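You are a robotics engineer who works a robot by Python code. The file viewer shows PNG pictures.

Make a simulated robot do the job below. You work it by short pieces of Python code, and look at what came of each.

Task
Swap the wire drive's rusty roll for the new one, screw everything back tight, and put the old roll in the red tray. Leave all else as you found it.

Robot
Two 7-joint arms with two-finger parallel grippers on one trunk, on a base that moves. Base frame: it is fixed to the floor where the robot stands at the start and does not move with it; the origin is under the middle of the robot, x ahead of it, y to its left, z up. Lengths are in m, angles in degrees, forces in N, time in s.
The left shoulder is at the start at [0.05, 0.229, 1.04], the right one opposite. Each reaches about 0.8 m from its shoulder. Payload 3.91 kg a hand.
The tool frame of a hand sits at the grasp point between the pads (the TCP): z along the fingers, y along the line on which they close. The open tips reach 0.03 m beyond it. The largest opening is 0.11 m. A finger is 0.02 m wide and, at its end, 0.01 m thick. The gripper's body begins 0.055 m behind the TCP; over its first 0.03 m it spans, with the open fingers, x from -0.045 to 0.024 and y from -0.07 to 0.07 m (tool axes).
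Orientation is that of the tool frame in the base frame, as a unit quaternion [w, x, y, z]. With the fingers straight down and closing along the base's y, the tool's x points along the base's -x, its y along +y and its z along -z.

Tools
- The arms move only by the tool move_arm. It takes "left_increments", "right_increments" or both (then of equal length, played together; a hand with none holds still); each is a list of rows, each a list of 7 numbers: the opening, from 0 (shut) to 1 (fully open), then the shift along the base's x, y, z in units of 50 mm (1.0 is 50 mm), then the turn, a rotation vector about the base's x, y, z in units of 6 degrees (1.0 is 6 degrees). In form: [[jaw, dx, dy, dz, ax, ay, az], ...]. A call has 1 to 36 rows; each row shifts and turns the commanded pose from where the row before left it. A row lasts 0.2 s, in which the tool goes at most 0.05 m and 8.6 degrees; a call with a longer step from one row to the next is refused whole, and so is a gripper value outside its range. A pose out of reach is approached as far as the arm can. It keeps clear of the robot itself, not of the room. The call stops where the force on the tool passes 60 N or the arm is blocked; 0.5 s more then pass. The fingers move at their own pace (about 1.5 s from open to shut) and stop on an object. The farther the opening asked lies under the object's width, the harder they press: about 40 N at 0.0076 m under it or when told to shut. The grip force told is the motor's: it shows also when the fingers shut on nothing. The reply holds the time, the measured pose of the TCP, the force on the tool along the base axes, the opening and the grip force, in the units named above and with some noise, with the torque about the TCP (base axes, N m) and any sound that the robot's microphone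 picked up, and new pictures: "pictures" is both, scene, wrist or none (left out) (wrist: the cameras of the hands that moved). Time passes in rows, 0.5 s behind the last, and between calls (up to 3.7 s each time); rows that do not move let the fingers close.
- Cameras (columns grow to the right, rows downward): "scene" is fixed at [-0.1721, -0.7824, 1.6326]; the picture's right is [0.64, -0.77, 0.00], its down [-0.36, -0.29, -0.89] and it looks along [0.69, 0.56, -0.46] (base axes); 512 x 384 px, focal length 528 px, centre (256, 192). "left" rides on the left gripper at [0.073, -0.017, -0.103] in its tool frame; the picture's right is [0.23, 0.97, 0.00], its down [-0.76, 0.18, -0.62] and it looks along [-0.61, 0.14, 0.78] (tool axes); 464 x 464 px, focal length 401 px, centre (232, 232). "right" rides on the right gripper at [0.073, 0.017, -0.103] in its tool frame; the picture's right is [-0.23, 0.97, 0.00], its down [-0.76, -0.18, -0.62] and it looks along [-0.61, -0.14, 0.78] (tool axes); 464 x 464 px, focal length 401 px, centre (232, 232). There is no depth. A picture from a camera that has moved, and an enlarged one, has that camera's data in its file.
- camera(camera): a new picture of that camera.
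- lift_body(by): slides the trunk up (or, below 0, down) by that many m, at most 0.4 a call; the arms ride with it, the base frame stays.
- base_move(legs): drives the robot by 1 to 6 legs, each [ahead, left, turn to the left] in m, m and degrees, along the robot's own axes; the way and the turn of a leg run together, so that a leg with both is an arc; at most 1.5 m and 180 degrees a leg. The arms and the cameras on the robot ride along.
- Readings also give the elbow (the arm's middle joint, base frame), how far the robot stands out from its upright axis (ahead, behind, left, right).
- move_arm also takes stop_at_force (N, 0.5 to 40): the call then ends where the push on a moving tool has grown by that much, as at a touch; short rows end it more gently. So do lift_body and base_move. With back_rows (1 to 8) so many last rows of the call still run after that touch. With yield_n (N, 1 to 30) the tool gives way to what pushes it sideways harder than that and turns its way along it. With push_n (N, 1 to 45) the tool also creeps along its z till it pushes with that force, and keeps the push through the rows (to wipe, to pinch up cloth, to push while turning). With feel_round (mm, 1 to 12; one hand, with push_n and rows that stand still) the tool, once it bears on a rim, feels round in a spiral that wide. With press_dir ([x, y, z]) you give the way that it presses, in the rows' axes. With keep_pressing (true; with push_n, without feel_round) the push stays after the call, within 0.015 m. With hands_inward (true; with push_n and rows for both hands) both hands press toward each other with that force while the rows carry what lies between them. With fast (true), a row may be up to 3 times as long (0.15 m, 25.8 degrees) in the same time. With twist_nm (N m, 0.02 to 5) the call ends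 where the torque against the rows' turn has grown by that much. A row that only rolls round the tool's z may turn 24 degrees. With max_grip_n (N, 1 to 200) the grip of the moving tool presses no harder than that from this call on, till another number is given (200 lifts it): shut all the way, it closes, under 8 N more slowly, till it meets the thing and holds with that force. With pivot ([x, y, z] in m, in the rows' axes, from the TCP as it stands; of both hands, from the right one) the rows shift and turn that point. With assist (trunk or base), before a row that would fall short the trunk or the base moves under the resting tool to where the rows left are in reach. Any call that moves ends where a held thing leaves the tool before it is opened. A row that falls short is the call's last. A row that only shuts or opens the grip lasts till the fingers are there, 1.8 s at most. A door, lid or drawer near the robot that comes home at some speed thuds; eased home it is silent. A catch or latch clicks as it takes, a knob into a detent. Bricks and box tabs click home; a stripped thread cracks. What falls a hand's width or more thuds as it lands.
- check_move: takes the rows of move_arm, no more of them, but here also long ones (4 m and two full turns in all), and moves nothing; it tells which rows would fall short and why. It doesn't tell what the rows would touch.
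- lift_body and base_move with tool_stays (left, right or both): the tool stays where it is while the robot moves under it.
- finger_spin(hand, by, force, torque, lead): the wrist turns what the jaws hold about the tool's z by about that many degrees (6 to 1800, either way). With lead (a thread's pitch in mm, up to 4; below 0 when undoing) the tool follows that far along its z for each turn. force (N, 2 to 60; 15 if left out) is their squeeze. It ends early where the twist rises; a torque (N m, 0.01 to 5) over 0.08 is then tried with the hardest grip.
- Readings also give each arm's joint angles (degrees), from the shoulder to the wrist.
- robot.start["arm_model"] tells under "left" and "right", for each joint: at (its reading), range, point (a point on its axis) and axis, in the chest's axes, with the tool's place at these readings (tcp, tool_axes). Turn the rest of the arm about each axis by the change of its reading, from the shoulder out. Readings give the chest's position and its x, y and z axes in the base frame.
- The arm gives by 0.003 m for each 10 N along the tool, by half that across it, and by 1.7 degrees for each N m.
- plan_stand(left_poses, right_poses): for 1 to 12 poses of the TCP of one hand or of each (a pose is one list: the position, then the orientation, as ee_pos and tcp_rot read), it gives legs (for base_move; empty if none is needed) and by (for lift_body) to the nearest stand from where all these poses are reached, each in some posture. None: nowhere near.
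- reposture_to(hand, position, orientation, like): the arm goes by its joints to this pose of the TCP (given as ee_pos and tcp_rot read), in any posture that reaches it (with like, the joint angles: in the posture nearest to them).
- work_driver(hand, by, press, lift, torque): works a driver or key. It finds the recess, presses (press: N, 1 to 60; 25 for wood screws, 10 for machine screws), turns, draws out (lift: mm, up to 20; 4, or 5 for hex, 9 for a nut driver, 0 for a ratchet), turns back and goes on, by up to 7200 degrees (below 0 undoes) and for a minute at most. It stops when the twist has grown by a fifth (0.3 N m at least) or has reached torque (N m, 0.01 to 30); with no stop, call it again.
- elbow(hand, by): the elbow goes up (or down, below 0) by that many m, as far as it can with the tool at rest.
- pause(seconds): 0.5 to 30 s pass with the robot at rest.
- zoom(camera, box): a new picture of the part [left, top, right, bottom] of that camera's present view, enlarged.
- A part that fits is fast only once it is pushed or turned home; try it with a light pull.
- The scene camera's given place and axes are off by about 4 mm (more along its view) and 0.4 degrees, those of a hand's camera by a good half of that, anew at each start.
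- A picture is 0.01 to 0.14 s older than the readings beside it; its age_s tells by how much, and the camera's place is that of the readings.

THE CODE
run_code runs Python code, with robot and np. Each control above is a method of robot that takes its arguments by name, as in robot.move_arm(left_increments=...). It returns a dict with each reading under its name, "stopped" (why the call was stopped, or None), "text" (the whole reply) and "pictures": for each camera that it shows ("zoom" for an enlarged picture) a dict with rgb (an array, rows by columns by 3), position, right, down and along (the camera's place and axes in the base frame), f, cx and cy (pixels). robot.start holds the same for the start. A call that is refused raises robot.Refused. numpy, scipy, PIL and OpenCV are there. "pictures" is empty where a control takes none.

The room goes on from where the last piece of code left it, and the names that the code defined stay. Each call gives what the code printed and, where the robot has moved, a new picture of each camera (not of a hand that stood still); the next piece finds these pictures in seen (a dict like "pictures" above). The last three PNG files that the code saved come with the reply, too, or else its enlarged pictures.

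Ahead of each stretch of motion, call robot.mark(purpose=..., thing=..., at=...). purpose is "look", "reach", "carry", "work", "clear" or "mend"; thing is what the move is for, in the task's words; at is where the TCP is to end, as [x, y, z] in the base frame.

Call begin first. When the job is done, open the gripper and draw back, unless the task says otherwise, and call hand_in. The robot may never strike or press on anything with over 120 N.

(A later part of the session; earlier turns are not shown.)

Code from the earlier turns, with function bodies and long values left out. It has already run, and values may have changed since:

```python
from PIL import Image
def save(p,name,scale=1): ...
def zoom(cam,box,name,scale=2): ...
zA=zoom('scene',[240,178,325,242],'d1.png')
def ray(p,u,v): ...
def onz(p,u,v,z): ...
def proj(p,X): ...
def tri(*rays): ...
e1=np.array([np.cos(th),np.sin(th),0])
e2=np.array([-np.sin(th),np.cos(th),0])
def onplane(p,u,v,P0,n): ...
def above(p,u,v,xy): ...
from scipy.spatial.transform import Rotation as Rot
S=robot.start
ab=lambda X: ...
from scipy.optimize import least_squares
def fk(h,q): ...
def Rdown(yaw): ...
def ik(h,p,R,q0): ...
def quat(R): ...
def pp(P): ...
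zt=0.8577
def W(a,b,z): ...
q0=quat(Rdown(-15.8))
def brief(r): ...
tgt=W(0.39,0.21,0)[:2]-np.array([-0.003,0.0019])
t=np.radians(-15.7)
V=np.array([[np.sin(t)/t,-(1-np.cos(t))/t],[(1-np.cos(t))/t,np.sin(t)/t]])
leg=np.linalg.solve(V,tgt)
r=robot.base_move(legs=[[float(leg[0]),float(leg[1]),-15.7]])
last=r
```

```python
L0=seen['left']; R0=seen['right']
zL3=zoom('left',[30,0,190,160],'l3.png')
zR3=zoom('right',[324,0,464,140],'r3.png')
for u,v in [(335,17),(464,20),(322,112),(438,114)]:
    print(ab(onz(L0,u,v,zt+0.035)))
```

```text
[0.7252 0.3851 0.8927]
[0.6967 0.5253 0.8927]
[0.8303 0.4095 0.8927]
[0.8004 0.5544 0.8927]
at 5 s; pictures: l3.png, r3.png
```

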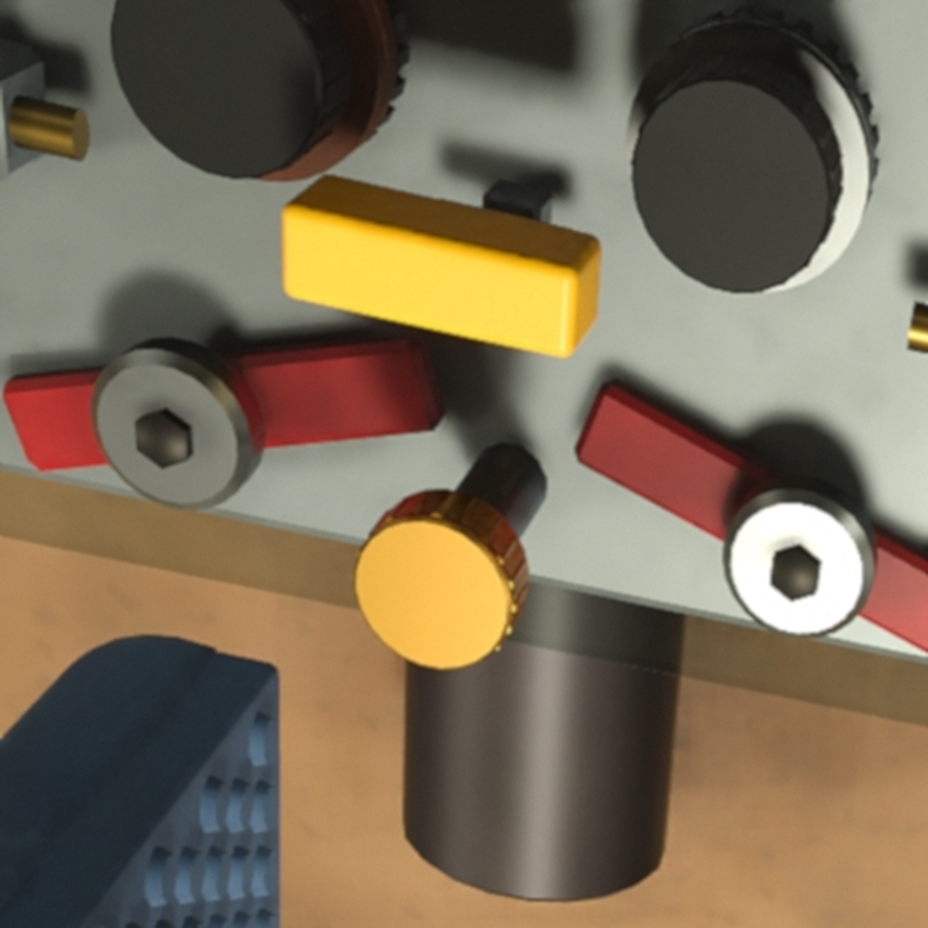

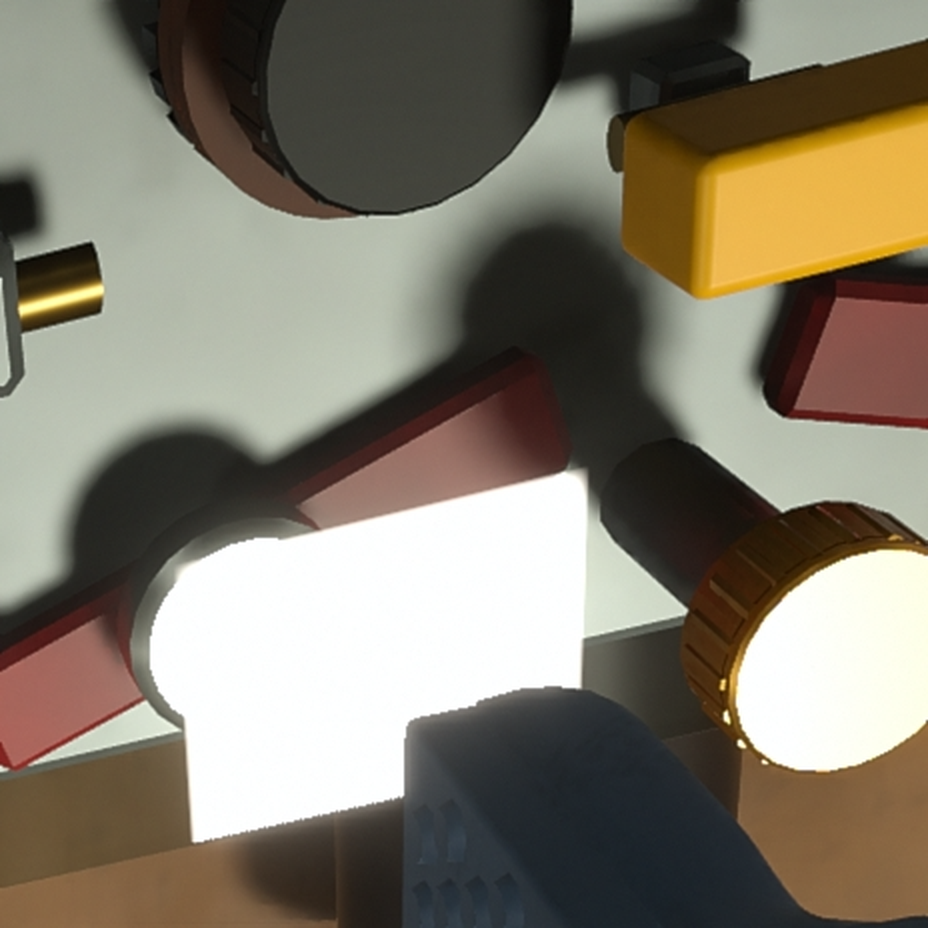

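```python
def T(*obs):
    X,e=tri(*[ray(p,u/2,v/2) for p,u,v in obs]); print(X,ab(X),np.array(e)*1000); return X
nut=T((zA,654,150),(zL3,434,591),(zR3,852,660))
h1=T((zA,502,232),(zL3,284,208),(zR3,706,160))
h2=T((zA,551,215),(zL3,284,294),(zR3,700,298))
h3=T((zA,385,157),(zL3,572,267))
h4=T((zA,432,141),(zL3,572,358))
cap2=T((zA,299,254),(zL3,731,186))
cap=T((zA,519,398),(zL3,214,62),(zR3,420,55))
hb=T((zA,804,398),(zL3,162,440))
for n,(u1,u2,v,X) in dict(nut=(594,714,150,nut),cap=(443,596,398,cap)).items():
    print(n,np.linalg.norm(onz(zA,u1/2,v/2,X[2])-onz(zA,u2/2,v/2,X[2])))
print('nut bottom',above(zA,654/2,208/2,nut)); print('handle bottom',above(zA,502/2,316/2,h1))
print('post foot',above(zA,648/2,383/2,nut)); print('roll top',above(zA,517/2,474/2,cap),'roll bot',above(zA,517/2,520/2,cap))
```

```text
[ 0.8467 -0.0693  0.9933] [0.8335 0.1639 0.9933] [3.7101 0.1335 3.5886]
[ 0.7837 -0.0745  1.0009] [0.7744 0.1417 1.0009] [3.7421 0.5141 3.9865]
[ 0.7961 -0.0781  1.0011] [0.7873 0.1416 1.0011] [3.9155 0.2321 3.9641]
[ 0.7971 -0.0346  0.9997] [0.7764 0.1838 0.9997] [2.3767 2.3767]
[ 0.8104 -0.0374  0.9992] [0.79   0.1846 0.9992] [2.2082 2.2082]
[ 0.7932 -0.0136  0.9702] [0.7669 0.2029 0.9702] [2.6473 2.6473]
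[ 0.7691 -0.0902  0.9723] [0.7646 0.1226 0.9723] [4.2755 0.7716 3.5488]
[ 0.831  -0.1247  0.9571] [0.8335 0.1063 0.9571] [1.6888 1.6888]
nut 0.02646097202589085
cap 0.0323860466928158
nut bottom (array([ 0.8478, -0.071 ,  0.9797]), [np.float64(0.002063588064727562), np.float64(0.002063588064727407)])
handle bottom (array([ 0.785 , -0.0762,  0.9809]), [np.float64(0.002094699896759513), np.float64(0.0020946998967597196)])
post foot (array([ 0.8479, -0.071 ,  0.9353]), [np.float64(0.002133505058622592), np.float64(0.0021335050586224107)])
roll top (array([ 0.7704, -0.0919,  0.9542]), [np.float64(0.0021370224960644956), np.float64(0.0021370224960644384)]) roll bot (array([ 0.7704, -0.0921,  0.9428]), [np.float64(0.002270432275116325), np.float64(0.002270432275116259)])
at 5 s; pictures: none, as the robot has not moved
```

```python
nut=T((zL3,434,591),(zR3,852,660))
h1=T((zL3,284,208),(zR3,706,160))
h2=T((zL3,284,294),(zR3,700,298))
cap=T((zL3,214,62),(zR3,420,55))
from PIL import ImageDraw
def Rq(q): return Rot.from_quat([q[1],q[2],q[3],q[0]]).as_matrix()
def pose(r,h): return np.array(r[h+'_ee_pos']),Rq(r[h+'_tcp_rot'])
def draw(p,pts,name,scale=2,lines=[]):
    im=Image.fromarray(p['rgb']).resize((p['rgb'].shape[1]*scale,p['rgb'].shape[0]*scale),Image.LANCZOS); d=ImageDraw.Draw(im)
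    for X in pts:
        u,v=proj(p,X)*scale; d.line([u-6,v,u+6,v],fill='red'); d.line([u,v-6,u,v+6],fill='red')
    for Ls in lines:
        d.line([tuple(proj(p,X)*scale) for X in Ls],fill='lime')
    im.save(name)
fR1=zoom('right',[0,160,170,330],'f1.png'); fR2=zoom('right',[294,90,464,260],'f2.png')
pR,RR=pose(last,'right')
print(last['right_ee_pos'],last['right_tcp_rot'],repr(last['right_ee_pos'][0]),repr(last['right_tcp_rot'][1]),repr(fR1['position'][0]),repr(fR1['along'][0]))
print(RR.T@(fR1['position']-pR),RR.T@fR1['right'],RR.T@fR1['down'],RR.T@fR1['along'])
ln=[[pR+RR@np.array([x,s*0.055,z]) for x,z in [(.01,-.03),(.01,.03),(-.01,.03),(-.01,-.03)]] for s in (1,-1)]
draw(fR1,[],'f1.png',lines=ln); draw(fR2,[],'f2.png',lines=ln)
```

```text
[ 0.8443 -0.0677  0.9955] [0.8309 0.1647 0.9955] [1.4812 1.4812]
[ 0.7819 -0.0729  1.0033] [0.7722 0.1428 1.0033] [1.9332 1.9332]
[ 0.794  -0.0763  1.0037] [0.7848 0.1428 1.0037] [1.736 1.736]
[ 0.7671 -0.0882  0.9752] [0.7621 0.124  0.9752] [1.0284 1.0284]
[0.7341, -0.1934, 1.1858] [0.001, 0.142, 0.99, 0.0] 0.7341 0.142 np.float64(0.6673) np.float64(0.5431)
[ 0.0744  0.017  -0.1029] [-0.2297  0.9733 -0.0007] [-0.7616 -0.1802 -0.6225] [-0.606  -0.1425  0.7826]
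at 5 s; pictures: f1.png, f2.png
```

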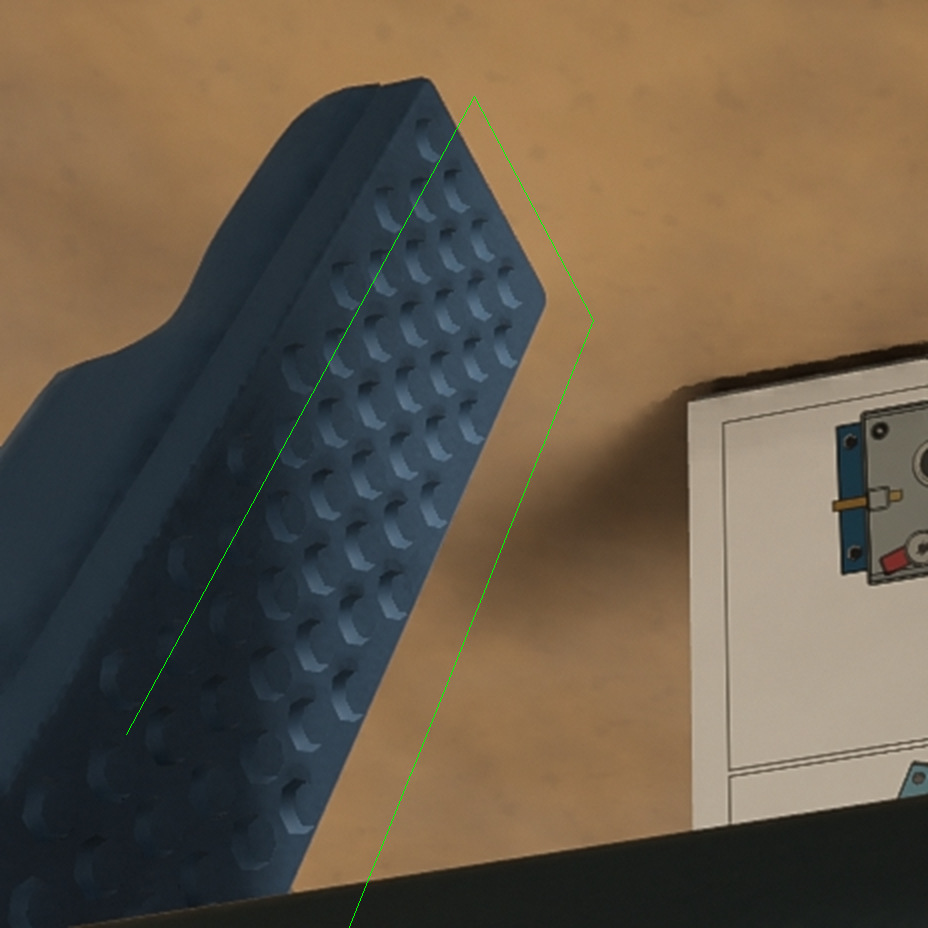

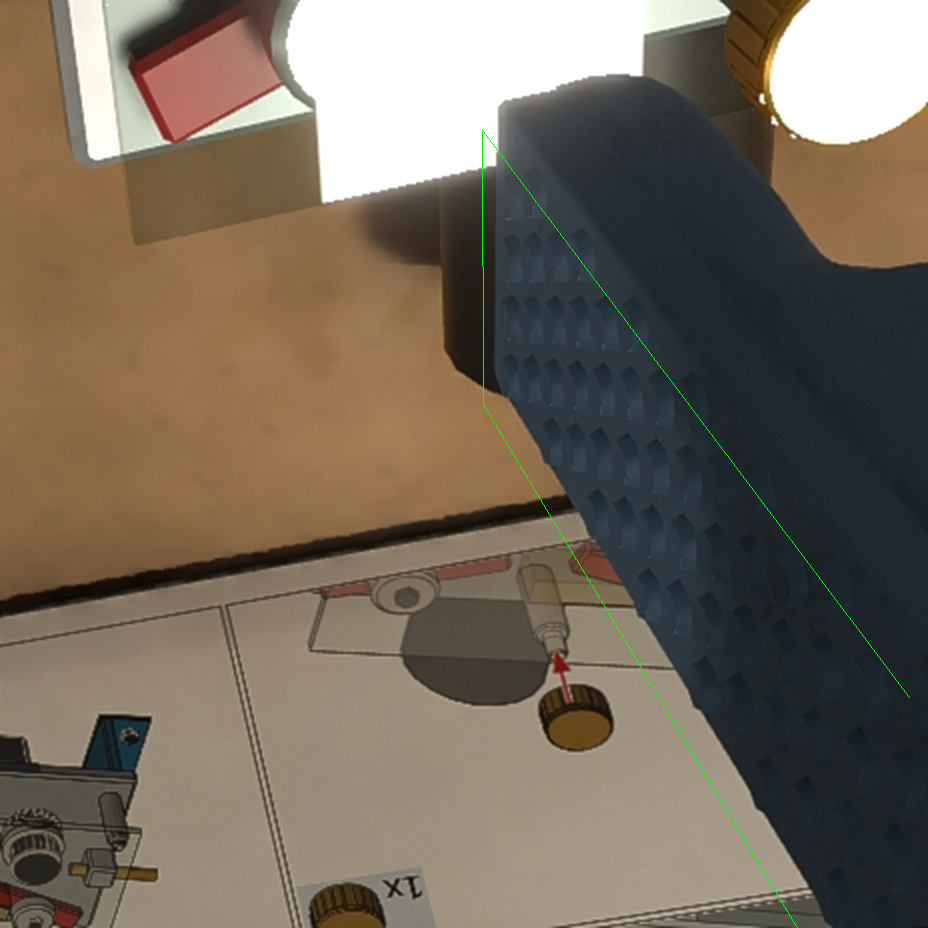

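```python
for i in range(4):
    r=robot.camera(camera='right'); p=r['pictures']['right']; print(p['position'],p['along'],p['right'],p['f'],p['cx'],[k for k in r.keys()],r['text'])
for h in ['right','left']:
    p0,R0_=pose(S,h); c=S['pictures'][h]
    print(h,R0_.T@(c['position']-p0),R0_.T@c['right'],R0_.T@c['down'],R0_.T@c['along'])
fL1=zoom('left',[0,90,170,260],'f1.png'); fL2=zoom('left',[294,160,464,330],'f2.png')
pL,RL=pose(last,'left')
print(RL.T@(fL1['position']-pL))
ln=[[pL+RL@np.array([x,s*0.055,z]) for x,z in [(.01,-.03),(.01,.03),(-.01,.03),(-.01,-.03)]] for s in (1,-1)]
draw(fL1,[],'f1.png',lines=ln); draw(fL2,[],'f2.png',lines=ln)
r=robot.check_move(left_increments=[[1,0,0,0,0,0,0]]); print(r.keys())
```

```text
[ 0.6673 -0.1561  1.2886] [ 0.5431 -0.3073 -0.7814] [0.494  0.8695 0.0014] 401.1 232.0 ['stopped', 'text', 'taken', 'pictures'] taken
[ 0.6673 -0.1561  1.2886] [ 0.5431 -0.3073 -0.7814] [0.494  0.8695 0.0014] 401.1 232.0 ['stopped', 'text', 'taken', 'pictures'] taken
[ 0.6673 -0.1561  1.2886] [ 0.5431 -0.3073 -0.7814] [0.494  0.8695 0.0014] 401.1 232.0 ['stopped', 'text', 'taken', 'pictures'] taken
[ 0.6673 -0.1561  1.2886] [ 0.5431 -0.3073 -0.7814] [0.494  0.8695 0.0014] 401.1 232.0 ['stopped', 'text', 'taken', 'pictures'] taken
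right [ 0.0745  0.0169 -0.1028] [-0.2278  0.9737  0.    ] [-0.7613 -0.178  -0.6235] [-0.6071 -0.142   0.7817]
left [ 0.0729 -0.016  -0.1037] [ 0.228   0.9737 -0.0017] [-0.7622  0.1773 -0.6226] [-0.6059  0.1433  0.7825]
[ 0.0735 -0.0159 -0.1042]
dict_keys(['stopped', 'text', 'every row is in reach', 'pictures'])
at 5 s; pictures: scene, f1.png, f2.png
```

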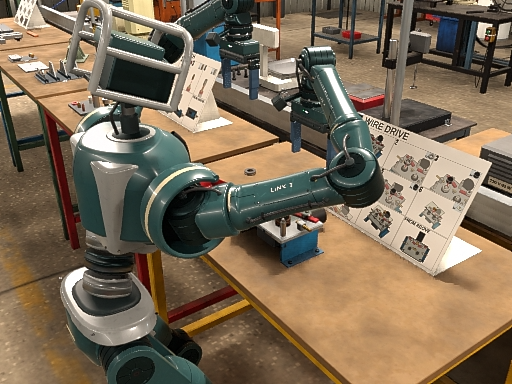

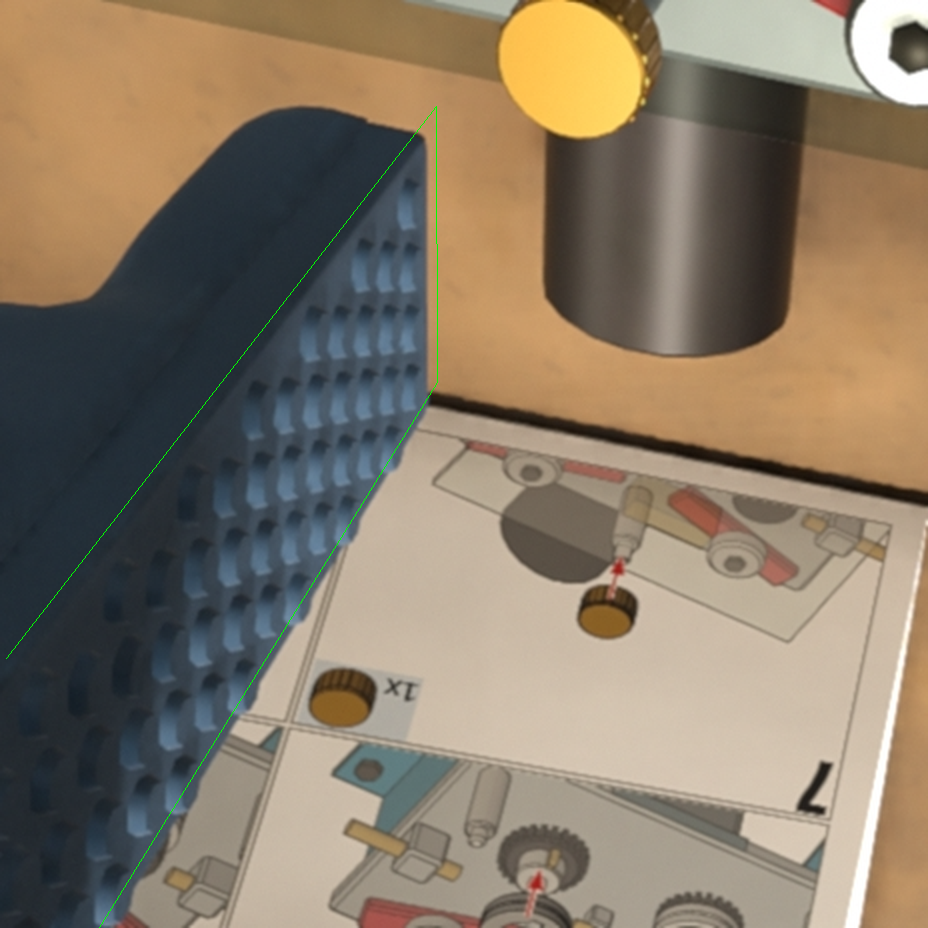

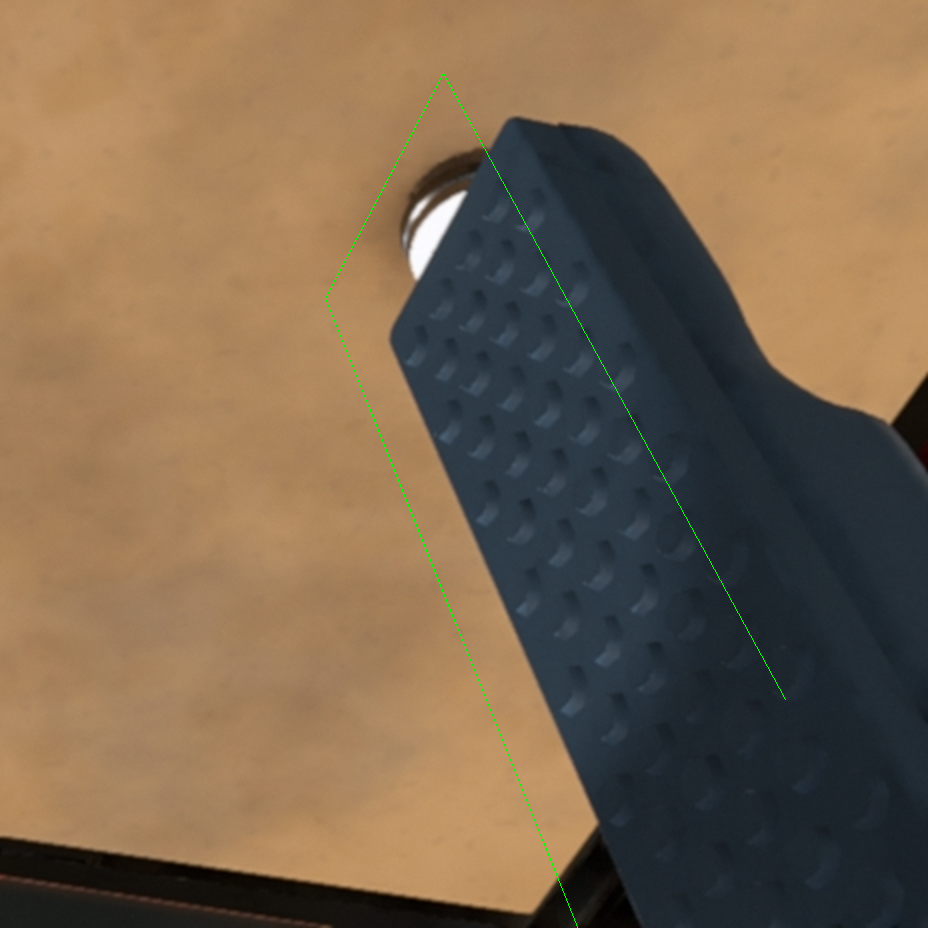

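```python
# stated mounts (tool frame): columns right, down, along
def mount(s):
    al=np.array([-0.6066,-0.1425*s,0.7822]); al/=np.linalg.norm(al)
    rt=np.cross(al,[0,0,1.]); rt/=np.linalg.norm(rt)
    dn=np.cross(al,rt)
    return np.array([0.073,0.017*s,-0.103]),np.c_[rt,dn,al]
MT={'right':mount(1),'left':mount(-1)}
print(MT)
def camR(p):
    M=np.c_[p['right'],p['down'],p['along']]; U,_,Vt=np.linalg.svd(M); return U@Vt
def toolfrom(p,h):
    t,M=MT[h]; R=camR(p)@M.T; return np.array(p['position'])-R@t,R
def cur(h):
    return toolfrom(robot.camera(camera=h)['pictures'][h],h)
CAL={'right':np.zeros(6),'left':np.zeros(6)}
def fix(p,h,c=None):
    c=CAL[h] if c is None else c
    P,R=toolfrom(p,h); t,M=MT[h]; M2=R@Rot.from_rotvec(np.radians(c[3:])).as_matrix()@M
    q=dict(p); q['position']=P+R@(t+c[:3]/1000); q['right'],q['down'],q['along']=M2.T; return q
FOBS=[('right',fR1,-1,(427,72),(548,298),(289,893)),('right',fR2,1,(499,101),(495,377),(835,928)),
      ('left',fL1,-1,(426,135),(428,403),(113,928)),('left',fL2,1,(512,113),(388,338),(597,823))]
def fres(cal,g):
    out=[]
    for h,p,s,c1,c2,ed in FOBS:
        q=fix(p,h,cal[h]); P,R=toolfrom(p,h)
        f=lambda x,z: proj(q,P+R@np.array([x,s*g[1],z])/1000)*2
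        out+=list((f(g[0],g[2])-c1)/3)+list((f(-g[0],g[2])-c2)/3)
    return out
def res(x):
    cal={'right':x[:6],'left':x[6:12]}; g=x[12:15]
    sg=np.array([2,2,2,.2,.2,.2])
    return np.r_[fres(cal,g),x[:6]/sg,x[6:12]/sg,(g-[10,55.5,30])/[0.5,2,0.7]]
s=least_squares(res,np.r_[np.zeros(12),10,55,30]); print(s.x,s.fun.round(1)); print(np.sqrt(np.diag(np.linalg.inv(s.jac.T@s.jac))))
CAL={'right':s.x[:6],'left':s.x[6:12]}
nut=T((fix(zL3,'left'),434,591),(fix(zR3,'right'),852,660))
h1=T((fix(zL3,'left'),284,208),(fix(zR3,'right'),706,160))
cap=T((fix(zL3,'left'),214,62),(fix(zR3,'right'),420,55))
for h in MT: P,R=cur(h); print(P,ab(P),Rot.from_matrix(R@Rdown(0).T).as_rotvec(degrees=True))
```

```text
{'right': (array([ 0.073,  0.017, -0.103]), array([[-0.2287, -0.7614, -0.6066],
       [ 0.9735, -0.1789, -0.1425],
       [ 0.    , -0.6231,  0.7822]])), 'left': (array([ 0.073, -0.017, -0.103]), array([[ 0.2287, -0.7614, -0.6066],
       [ 0.9735,  0.1789,  0.1425],
       [-0.    , -0.6231,  0.7822]]))}
[-0.2741  0.917  -0.7673  0.0751 -0.0048 -0.2222  0.7396 -1.2927  1.8717
  0.113   0.0156 -0.0211  9.8847 57.0117 29.8647] [ 0.2  0.8 -0.2 -0.3 -0.3 -0.2  0.4 -0.3  0.2 -1.1 -0.1  1.3 -0.3  0.4
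  0.1 -0.7 -0.1  0.5 -0.4  0.4 -0.  -1.1  0.4 -0.6  0.9  0.6  0.1 -0.1
 -0.2  0.8 -0.2]
[0.8259 0.5985 1.2385 0.1726 0.191  0.1185 0.8296 0.5943 1.2186 0.1716
 0.191  0.1196 0.1209 0.5464 0.6757]
[ 0.8415 -0.0676  0.9999] [0.8281 0.164  0.9999] [0.815 0.815]
[ 0.7801 -0.0728  1.0071] [0.7704 0.1424 1.0071] [1.2744 1.2744]
[ 0.7655 -0.088   0.9792] [0.7606 0.1237 0.9792] [0.3652 0.3652]
[ 0.7327 -0.1929  1.1857] [0.7576 0.0139 1.1857] [  0.0505  -0.0928 -16.3833]
[0.7818 0.0607 1.2821] [0.7357 0.2712 1.2821] [ -0.0034   0.0446 -16.3613]
at 5 s; pictures: none, as the robot has not moved
```

```python
from scipy.interpolate import CubicSpline, PchipInterpolator
JAW={'right':1.0,'left':1.0}
YAW0=-16.0
def blend(pts,rad=0.03):
    pts=[np.array(p,float) for p in pts]; out=[pts[0]]
    for i in range(1,len(pts)-1):
        a,b,c=pts[i-1:i+2]; la=np.linalg.norm(b-a); lc=np.linalg.norm(c-b)
        p=b+(a-b)/la*min(rad,la*0.45); q=b+(c-b)/lc*min(2*rad,lc*0.45)
        for t in np.linspace(0,1,12): out.append((1-t)**2*p+2*t*(1-t)*b+t*t*q)
    out.append(pts[-1]); return np.array(out)
def rows(h,wps,yaw=None,jaw=None,n=None,step=0.03,rot=(0,1),R1=None,rad=0.03,start=None):
    P,R=cur(h) if start is None else start
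    C=blend([P]+list(wps),rad); s=np.r_[0,np.cumsum(np.linalg.norm(np.diff(C,axis=0),axis=1))]; L=s[-1]
    if R1 is None: R1=R if yaw is None else Rdown(yaw)
    rv=Rot.from_matrix(R1@R.T).as_rotvec(degrees=True)
    if n is None: n=int(max(2,np.ceil(1.4*L/step),np.ceil(1.4*np.linalg.norm(rv)/8.0/(rot[1]-rot[0]))))
    t=np.linspace(0,1,n+1); u=0.25*t+0.75*(3*t*t-2*t**3)
    X=np.c_[[np.interp(u*L,s,C[:,k]) for k in range(3)]].T
    w=np.clip((u-rot[0])/(rot[1]-rot[0]),0,1)
    j=JAW[h] if jaw is None else jaw
    return [[float(j),*map(float,(X[i+1]-X[i])/0.05),*map(float,rv*(w[i+1]-w[i])/6)] for i in range(n)]
def show(r,hs):
    print('stopped:',r['stopped'],'t',r.get('time'))
    known=('time','left_','right_','trunk','robot x','stands','chest')
    for l in r['text'].split('\n'):
        if not l.startswith(known): print('  >',l)
    for h in hs:
        P,R=cur(h); print(h,'P',P,'ab',ab(P),'rot',Rot.from_matrix(R@Rdown(0).T).as_rotvec(degrees=True).round(2),'| read',r[h+'_ee_pos'],'F',r[h+'_ft_force'],'T',r[h+'_wrist_torque'],'gap',r[h+'_finger_gap'],'grip',r[h+'_grasp_force'],'q',r[h+'_joint angles'])
def mv(left=None,right=None,**kw):
    global last
    a={}
    if left is not None: a['left_increments']=left
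    if right is not None: a['right_increments']=right
    r=robot.move_arm(**a,**kw); last=r
    if left is not None: JAW['left']=left[-1][0]
    if right is not None: JAW['right']=right[-1][0]
    show(r,[h for h,x in (('left',left),('right',right)) if x is not None]); return r
def mark(p,t,at): robot.mark(purpose=p,thing=t,at=[float(x) for x in at])
tg=np.array([nut[0],nut[1],1.062])
rr=rows('right',[tg],yaw=YAW0,jaw=0.045/0.11,n=11); ll=rows('left',[W(0.78,0.43,1.13)],yaw=YAW0,n=11)
print(robot.check_move(left_increments=ll,right_increments=rr)['text'])
mark('reach','brass cover nut',tg)
mv(left=ll,right=rr)
```

```text
every row is in reach
stopped: None t 7.4
  > left joints allow a turn about the tool's z of: [230.0, -120.0]
  > right joints allow a turn about the tool's z of: [310.0, -60.0]
left P [0.8655 0.2009 1.1294] ab [0.7781 0.429  1.1294] rot [ -0.14   0.01 -15.89] | read [0.8674, 0.2016, 1.1297] F [1.1, -0.6, -0.7] T [0.0, -0.02, -0.03] gap 0.1099 grip 0.1 q [125.0, 53.5, -98.8, 110.1, 116.4, -101.0, 58.1]
right P [ 0.844  -0.0689  1.0608] ab [0.8309 0.1635 1.0608] rot [  0.07  -0.1  -15.84] | read [0.8446, -0.0691, 1.0607] F [-1.8, -0.1, -0.1] T [0.0, -0.03, 0.02] gap 0.0445 grip 0.0 q [108.6, 20.1, -93.9, 92.7, -72.4, 91.7, -108.2]
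at 7 s; pictures: scene, right, left
```

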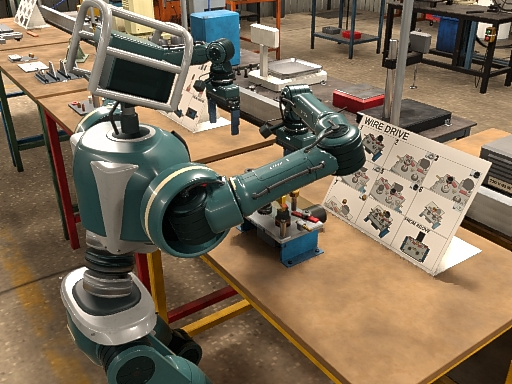

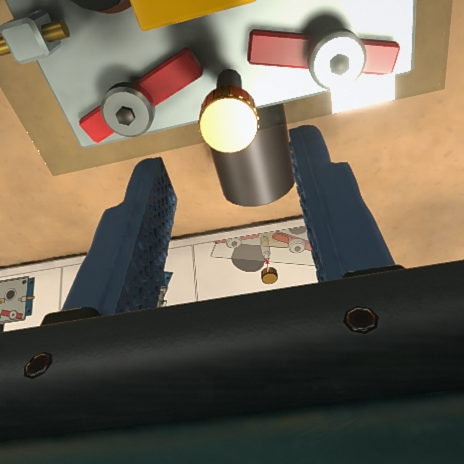

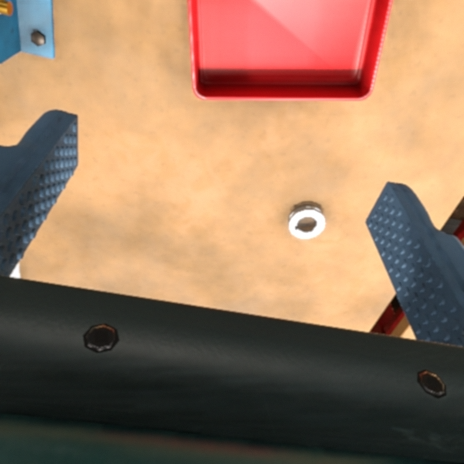

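```python
R1p=seen['right']; L1p=seen['left']
zR4=zoom('right',[140,40,340,240],'r4.png')
zR5=zoom('right',[0,0,280,280],'r5.png')
zL4=zoom('left',[267,182,347,262],'l4.png')
for h in MT: P,R=cur(h); print(P,ab(P),Rot.from_matrix(R@Rdown(0).T).as_rotvec(degrees=True))
```

```text
[ 0.844  -0.0689  1.0608] [0.8309 0.1635 1.0608] [  0.0746  -0.1017 -15.8437]
[0.8655 0.2009 1.1294] [0.7781 0.429  1.1294] [ -0.136    0.0093 -15.8947]
at 7 s; pictures: r4.png, r5.png, l4.png
```

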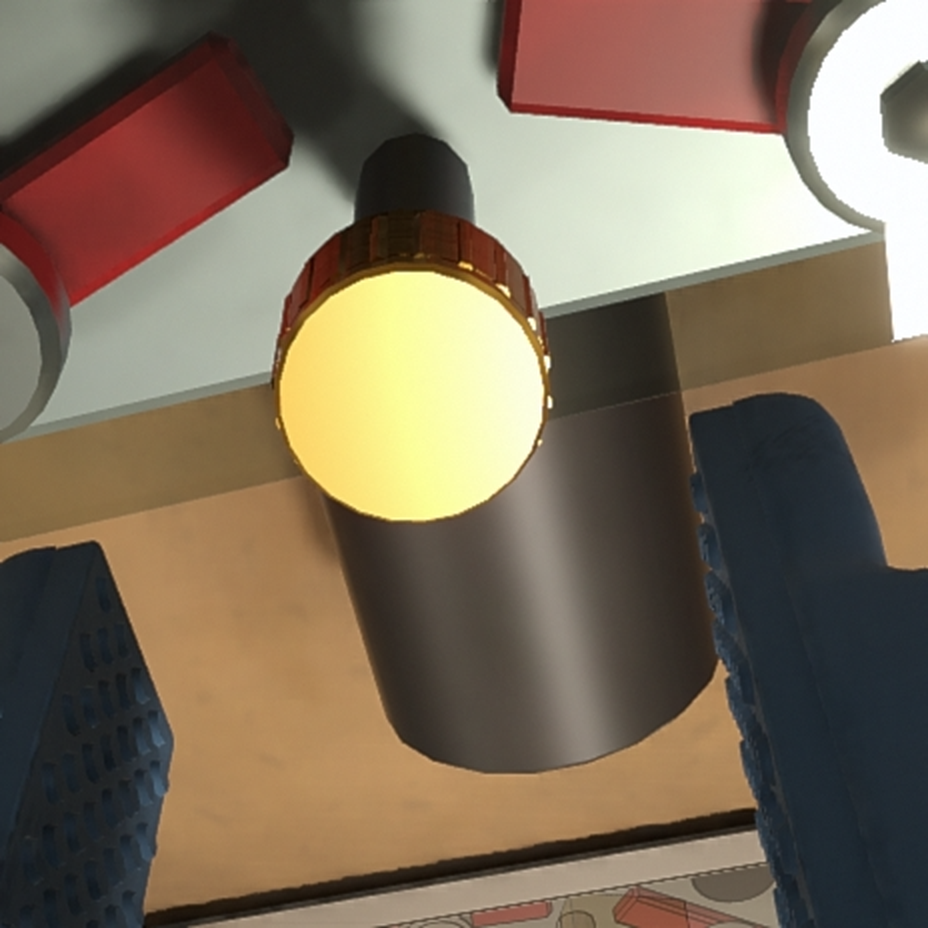

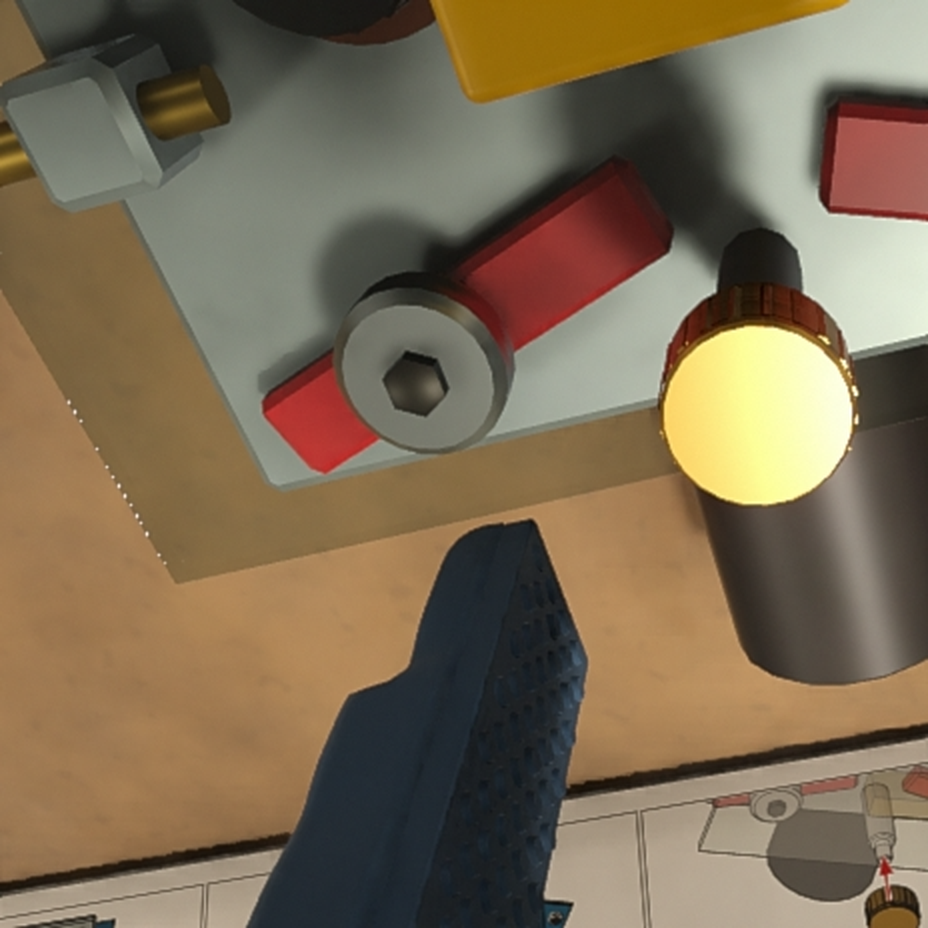

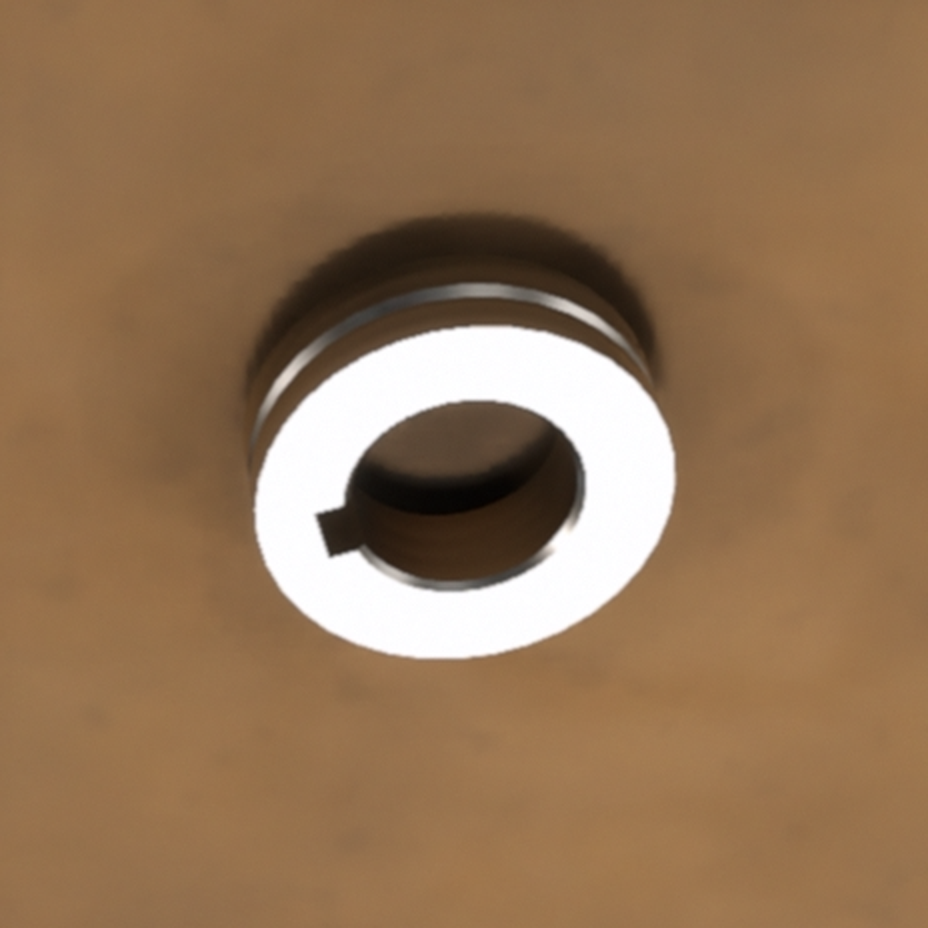

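```python
import cv2
def contour(p,seed,fn,up=2):
    im=cv2.resize(p['rgb'],None,fx=up,fy=up,interpolation=cv2.INTER_CUBIC).astype(int)
    m=fn(im).astype(np.uint8); n,lab=cv2.connectedComponents(m); m=(lab==lab[int(seed[1]),int(seed[0])]).astype(np.uint8)
    cs,_=cv2.findContours(m,cv2.RETR_EXTERNAL,cv2.CHAIN_APPROX_NONE); c=max(cs,key=len)[:,0,:]+0.5
    H,Wd=m.shape; c=c[(c[:,0]>2)&(c[:,1]>2)&(c[:,0]<Wd-2)&(c[:,1]<H-2)]
    return c
def circ(q,c,z):
    X=np.array([onz(q,u/2,v/2,z) for u,v in c])[:,:2]
    f=lambda x: (np.linalg.norm(X-x[:2],axis=1)-x[2])*1000
    s=least_squares(f,np.r_[X.mean(0),0.012]); s=least_squares(f,s.x,loss='cauchy',f_scale=0.1)
    C=np.r_[s.x[:2],z]; return C,s.x[2],proj(q,C)*2,np.median(abs(s.fun))
PO={}
def addobs(name,h,p,uv,sg=2.0): PO.setdefault(name,[]).append((h,p,np.array(uv,float),sg))
for h,p,seed,fn in [('right',zR4,(413,394),lambda i:(i[...,0]>215)&(i[...,1]>165)),('right',zR3,(850,660),lambda i:(i[...,0]>215)&(i[...,1]>190)),('left',zL3,(434,591),lambda i:(i[...,0]>200)&(i[...,1]>140)&(i[...,2]<110))]:
    c=contour(p,seed,fn); C,rad,uv,e=circ(fix(p,h),c,0.998); print(h,C,rad,uv,e); addobs('nut',h,p,uv,1.0)
addobs('hex','left',zL3,(162,440)); addobs('hex','right',zR5,(414,386))
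addobs('h2','left',zL3,(283,294),3); addobs('h2','right',zR3,(699,300),3); addobs('h2','right',zR5,(474,104),3)
addobs('cc','right',fR2,(135,245)); addobs('cc','right',zR5,(177,583))
addobs('lev','right',fR2,(174,143)); addobs('lev','right',zR5,(326,474)); addobs('lev','left',zL3,(40,470))
addobs('lev2','right',zR3,(789,417)); addobs('lev2','right',zR4,(511,112)); addobs('lev2','left',zL3,(579,461))
FOBS2=[('right',zR4,0.0445,(98,540),(174,742),(691,413))]
def BA(verbose=True):
    global CAL,PTS,G
    names=list(PO); X0=[tri(*[ray(fix(p,h),*(uv/2)) for h,p,uv,sg in PO[n]])[0] for n in names]
    def res(x):
        cal={'right':x[:6],'left':x[6:12]}; g=x[12:15]; sgm=np.array([2,2,2,.2,.2,.2])
        out=list(np.r_[fres(cal,g),x[:6]/sgm,x[6:12]/sgm,(g-[10,55.5,30])/[0.5,2,0.7]])
        for h,p,gap,c1,c2,c3 in FOBS2:
            q=fix(p,h,cal[h]); P,R=toolfrom(p,h); y=g[1]-55+gap*500; s=1 if h=='right' else -1
            for c,X in ((c1,[g[0],-s*y,g[2]]),(c2,[-g[0],-s*y,g[2]]),(c3,[g[0],s*y,g[2]])):
                out+=list((proj(q,P+R@np.array(X)/1000)*2-c)/4)
        for i,n in enumerate(names):
            X=X0[i]+x[15+3*i:18+3*i]/1000
            for h,p,uv,sg in PO[n]: out+=list((proj(fix(p,h,cal[h]),X)*2-uv)/sg)
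        return np.array(out)
    s=least_squares(res,np.r_[CAL['right'],CAL['left'],10,56,30,np.zeros(3*len(names))],diff_step=None)
    sd=np.sqrt(np.diag(np.linalg.inv(s.jac.T@s.jac)))
    CAL={'right':s.x[:6],'left':s.x[6:12]}; G=s.x[12:15]
    PTS={n:X0[i]+s.x[15+3*i:18+3*i]/1000 for i,n in enumerate(names)}
    print(CAL,G,'sd',sd[:15].round(2)); 
    if verbose: print(s.fun.round(1))
    for i,n in enumerate(names): print(n,PTS[n],ab(PTS[n]),sd[15+3*i:18+3*i].round(2))
BA()
```

```text
right [ 0.8427 -0.0686  0.998 ] 0.012380857543549577 [411.943  401.6281] 0.03340708795449704
right [ 0.8422 -0.0668  0.998 ] 0.012377099030833666 [853.7067 663.4477] 0.04309033354178964
left [ 0.8438 -0.0692  0.998 ] 0.01237465408592334 [432.2514 596.2972] 0.050651393337011914
{'right': array([-0.3236,  1.4512,  0.618 ,  0.2467, -0.2918, -0.0186]), 'left': array([-0.2531, -0.9078,  2.6314,  0.1644,  0.1665,  0.0393])} [ 9.8021 56.4737 29.6045] sd [0.46 0.35 0.88 0.11 0.09 0.08 0.41 0.26 0.82 0.05 0.05 0.08 0.09 0.28
 0.64]
[ 0.5  1.5  0.5 -0.  -0.5 -0.6  0.4 -0.8  0.2 -0.9 -0.1  1.7 -0.3  0.3
  0.2 -0.6 -0.2  0.7  0.3  1.2 -1.5 -0.1 -0.1 -0.5  1.3  0.8  0.8  0.2
 -0.4  0.5 -0.6 -0.9  0.  -0.6 -0.4 -0.1 -0.2  0.5  0.2 -0.   0.3 -0.4
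 -1.1  0.1 -0.  -0.1  0.1  1.4  0.1  0.   0.3 -1.   0.   0.   0.3 -0.
 -0.3 -0.   0.3 -0.5 -0.6  0.3  0.5 -0.3 -0.2  0.4 -0.6 -0.9  1.1]
nut [ 0.8429 -0.0687  0.9986] [0.8297 0.1634 0.9986] [0.5  0.32 1.22]
hex [ 0.826  -0.1222  0.9611] [0.8281 0.1073 0.9611] [2.5  4.3  9.67]
h2 [ 0.7934 -0.0768  1.0049] [0.7843 0.1421 1.0049] [0.46 0.36 1.24]
cc [ 0.8282 -0.1649  0.9833] [0.8418 0.0669 0.9833] [0.51 0.54 1.12]
lev [ 0.835  -0.1539  0.9445] [0.8453 0.0793 0.9445] [0.53 0.58 1.31]
lev2 [ 0.8387 -0.0539  0.9457] [0.8217 0.1764 0.9457] [0.55 0.37 1.5 ]
at 7 s; pictures: none, as the robot has not moved
```

```python
nut=PTS['nut'].copy()
tg=np.array([nut[0],nut[1],1.018])
mark('reach','brass cover nut',tg)
mv(right=rows('right',[tg],yaw=YAW0,n=5))
zR6=zoom('right',[130,90,330,290],'r6.png')
c=contour(zR6,(470,420),lambda i:(i[...,0]>200)&(i[...,1]>140)); print(circ(fix(zR6,'right'),c,nut[2]))
```

```text
stopped: None t 8.7
  > right joints allow a turn about the tool's z of: [310.0, -60.0]
right P [ 0.8413 -0.0698  1.0188] ab [0.8285 0.1619 1.0188] rot [  0.08   0.05 -15.85] | read [0.8415, -0.0701, 1.0177] F [0.0, 0.3, 0.6] T [-0.02, 0.02, -0.03] gap 0.0445 grip 0.1 q [105.6, 20.9, -97.1, 95.8, -75.6, 87.2, -106.8]
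(array([ 0.8426, -0.0679,  0.9986]), np.float64(0.012223918584295133), array([490.6483, 418.3292]), np.float64(0.04633476845514097))
at 9 s; pictures: scene, right, r6.png
```

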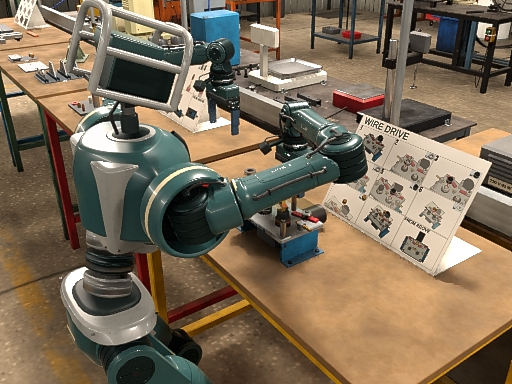

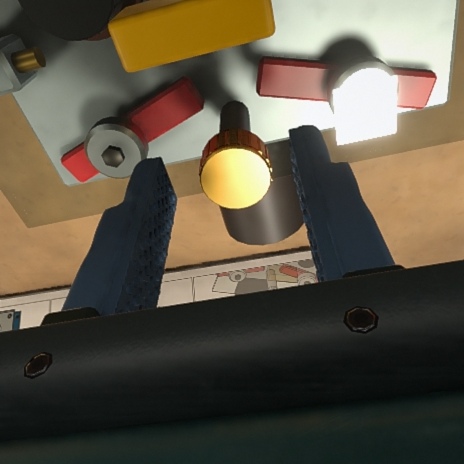

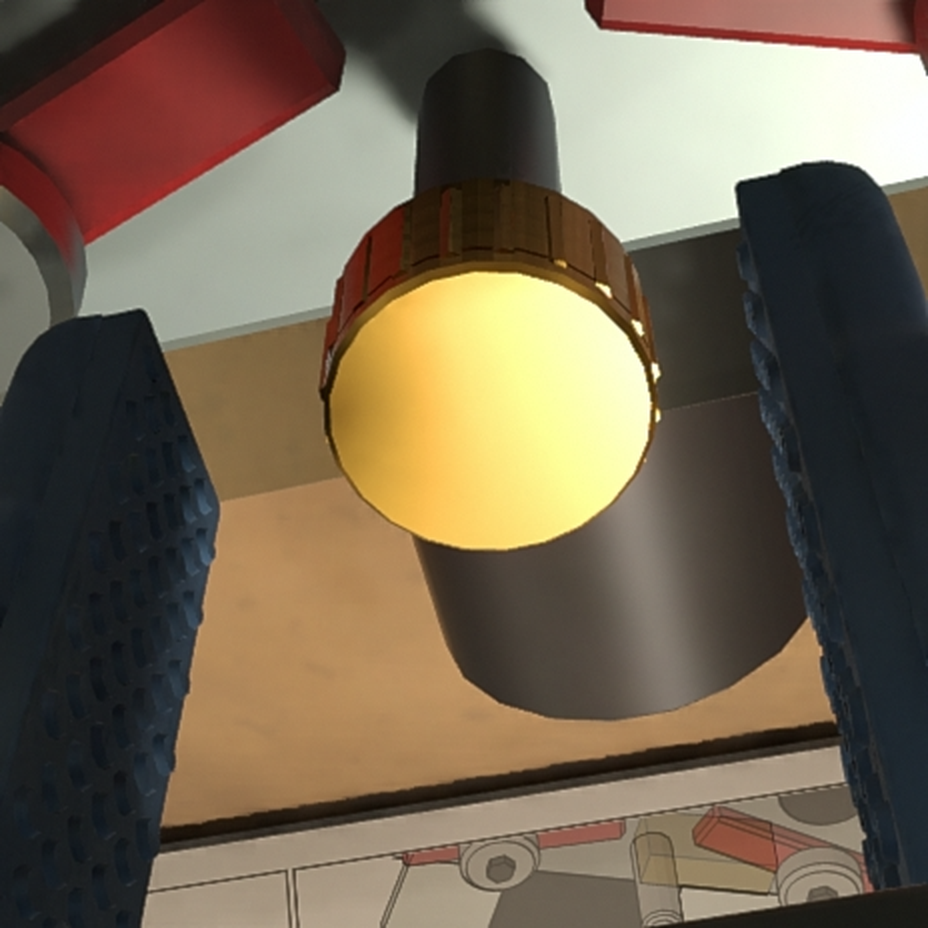

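```python
zR7=zoom('right',[0,0,280,280],'r7.png')
q=fix(zR7,'right')
draw(q,list(PTS.values()),'r7.png')
c=contour(zR6,(470,420),lambda i:(i[...,0]>150)&(i[...,1]>110)&(i[...,2]>35)); print(circ(fix(zR6,'right'),c,nut[2]))
print(proj(fix(zR6,'right'),PTS['lev2'])*2,proj(fix(zR6,'right'),PTS['nut'])*2, zR6['age_s'])
print(cur('right')[0], last['chest position'], last['robot x, y, heading'])
```

```text
(array([ 0.8543, -0.0715,  0.9986]), np.float64(0.024221859460551158), array([520.4267, 546.3445]), np.float64(5.3743208785772305))
[595.9143  34.4678] [483.1212 425.3255] 0.047
[ 0.8413 -0.0698  1.0188] [0.4299, 0.0912, 1.1399] [0.4286, 0.0919, -16.2]
at 9 s; pictures: r7.png
```

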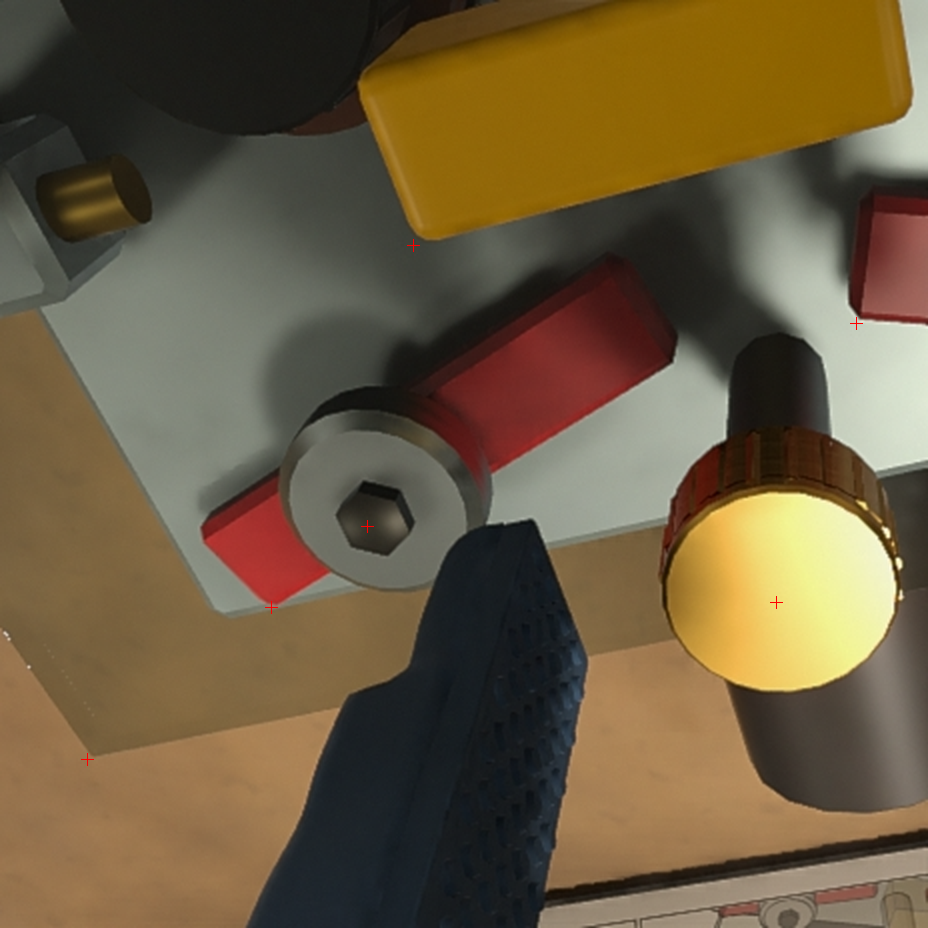

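```python
mark('work','brass cover nut',[0.8426,-0.068,1.018])
r=mv(right=[[0.0,0.0012/0.05,0.0017/0.05,-0.0005/0.05,0,0,0],[0,0,0,0,0,0,0],[0,0,0,0,0,0,0],[0,0,0,0,0,0,0]])
zN0=zoom('right',[170,110,290,230],'n0.png')
```

```text
stopped: None t 9.6
  > right joints allow a turn about the tool's z of: [310.0, -60.0]
right P [ 0.844  -0.0687  1.0198] ab [0.8308 0.1637 1.0198] rot [ -0.27   0.18 -15.82] | read [0.8425, -0.0698, 1.0187] F [0.5, -2.6, 0.0] T [-0.07, 0.03, -0.01] gap 0.0246 grip 40.4 q [105.6, 20.2, -97.1, 94.9, -75.5, 87.6, -107.0]
at 10 s; pictures: scene, right, n0.png
```

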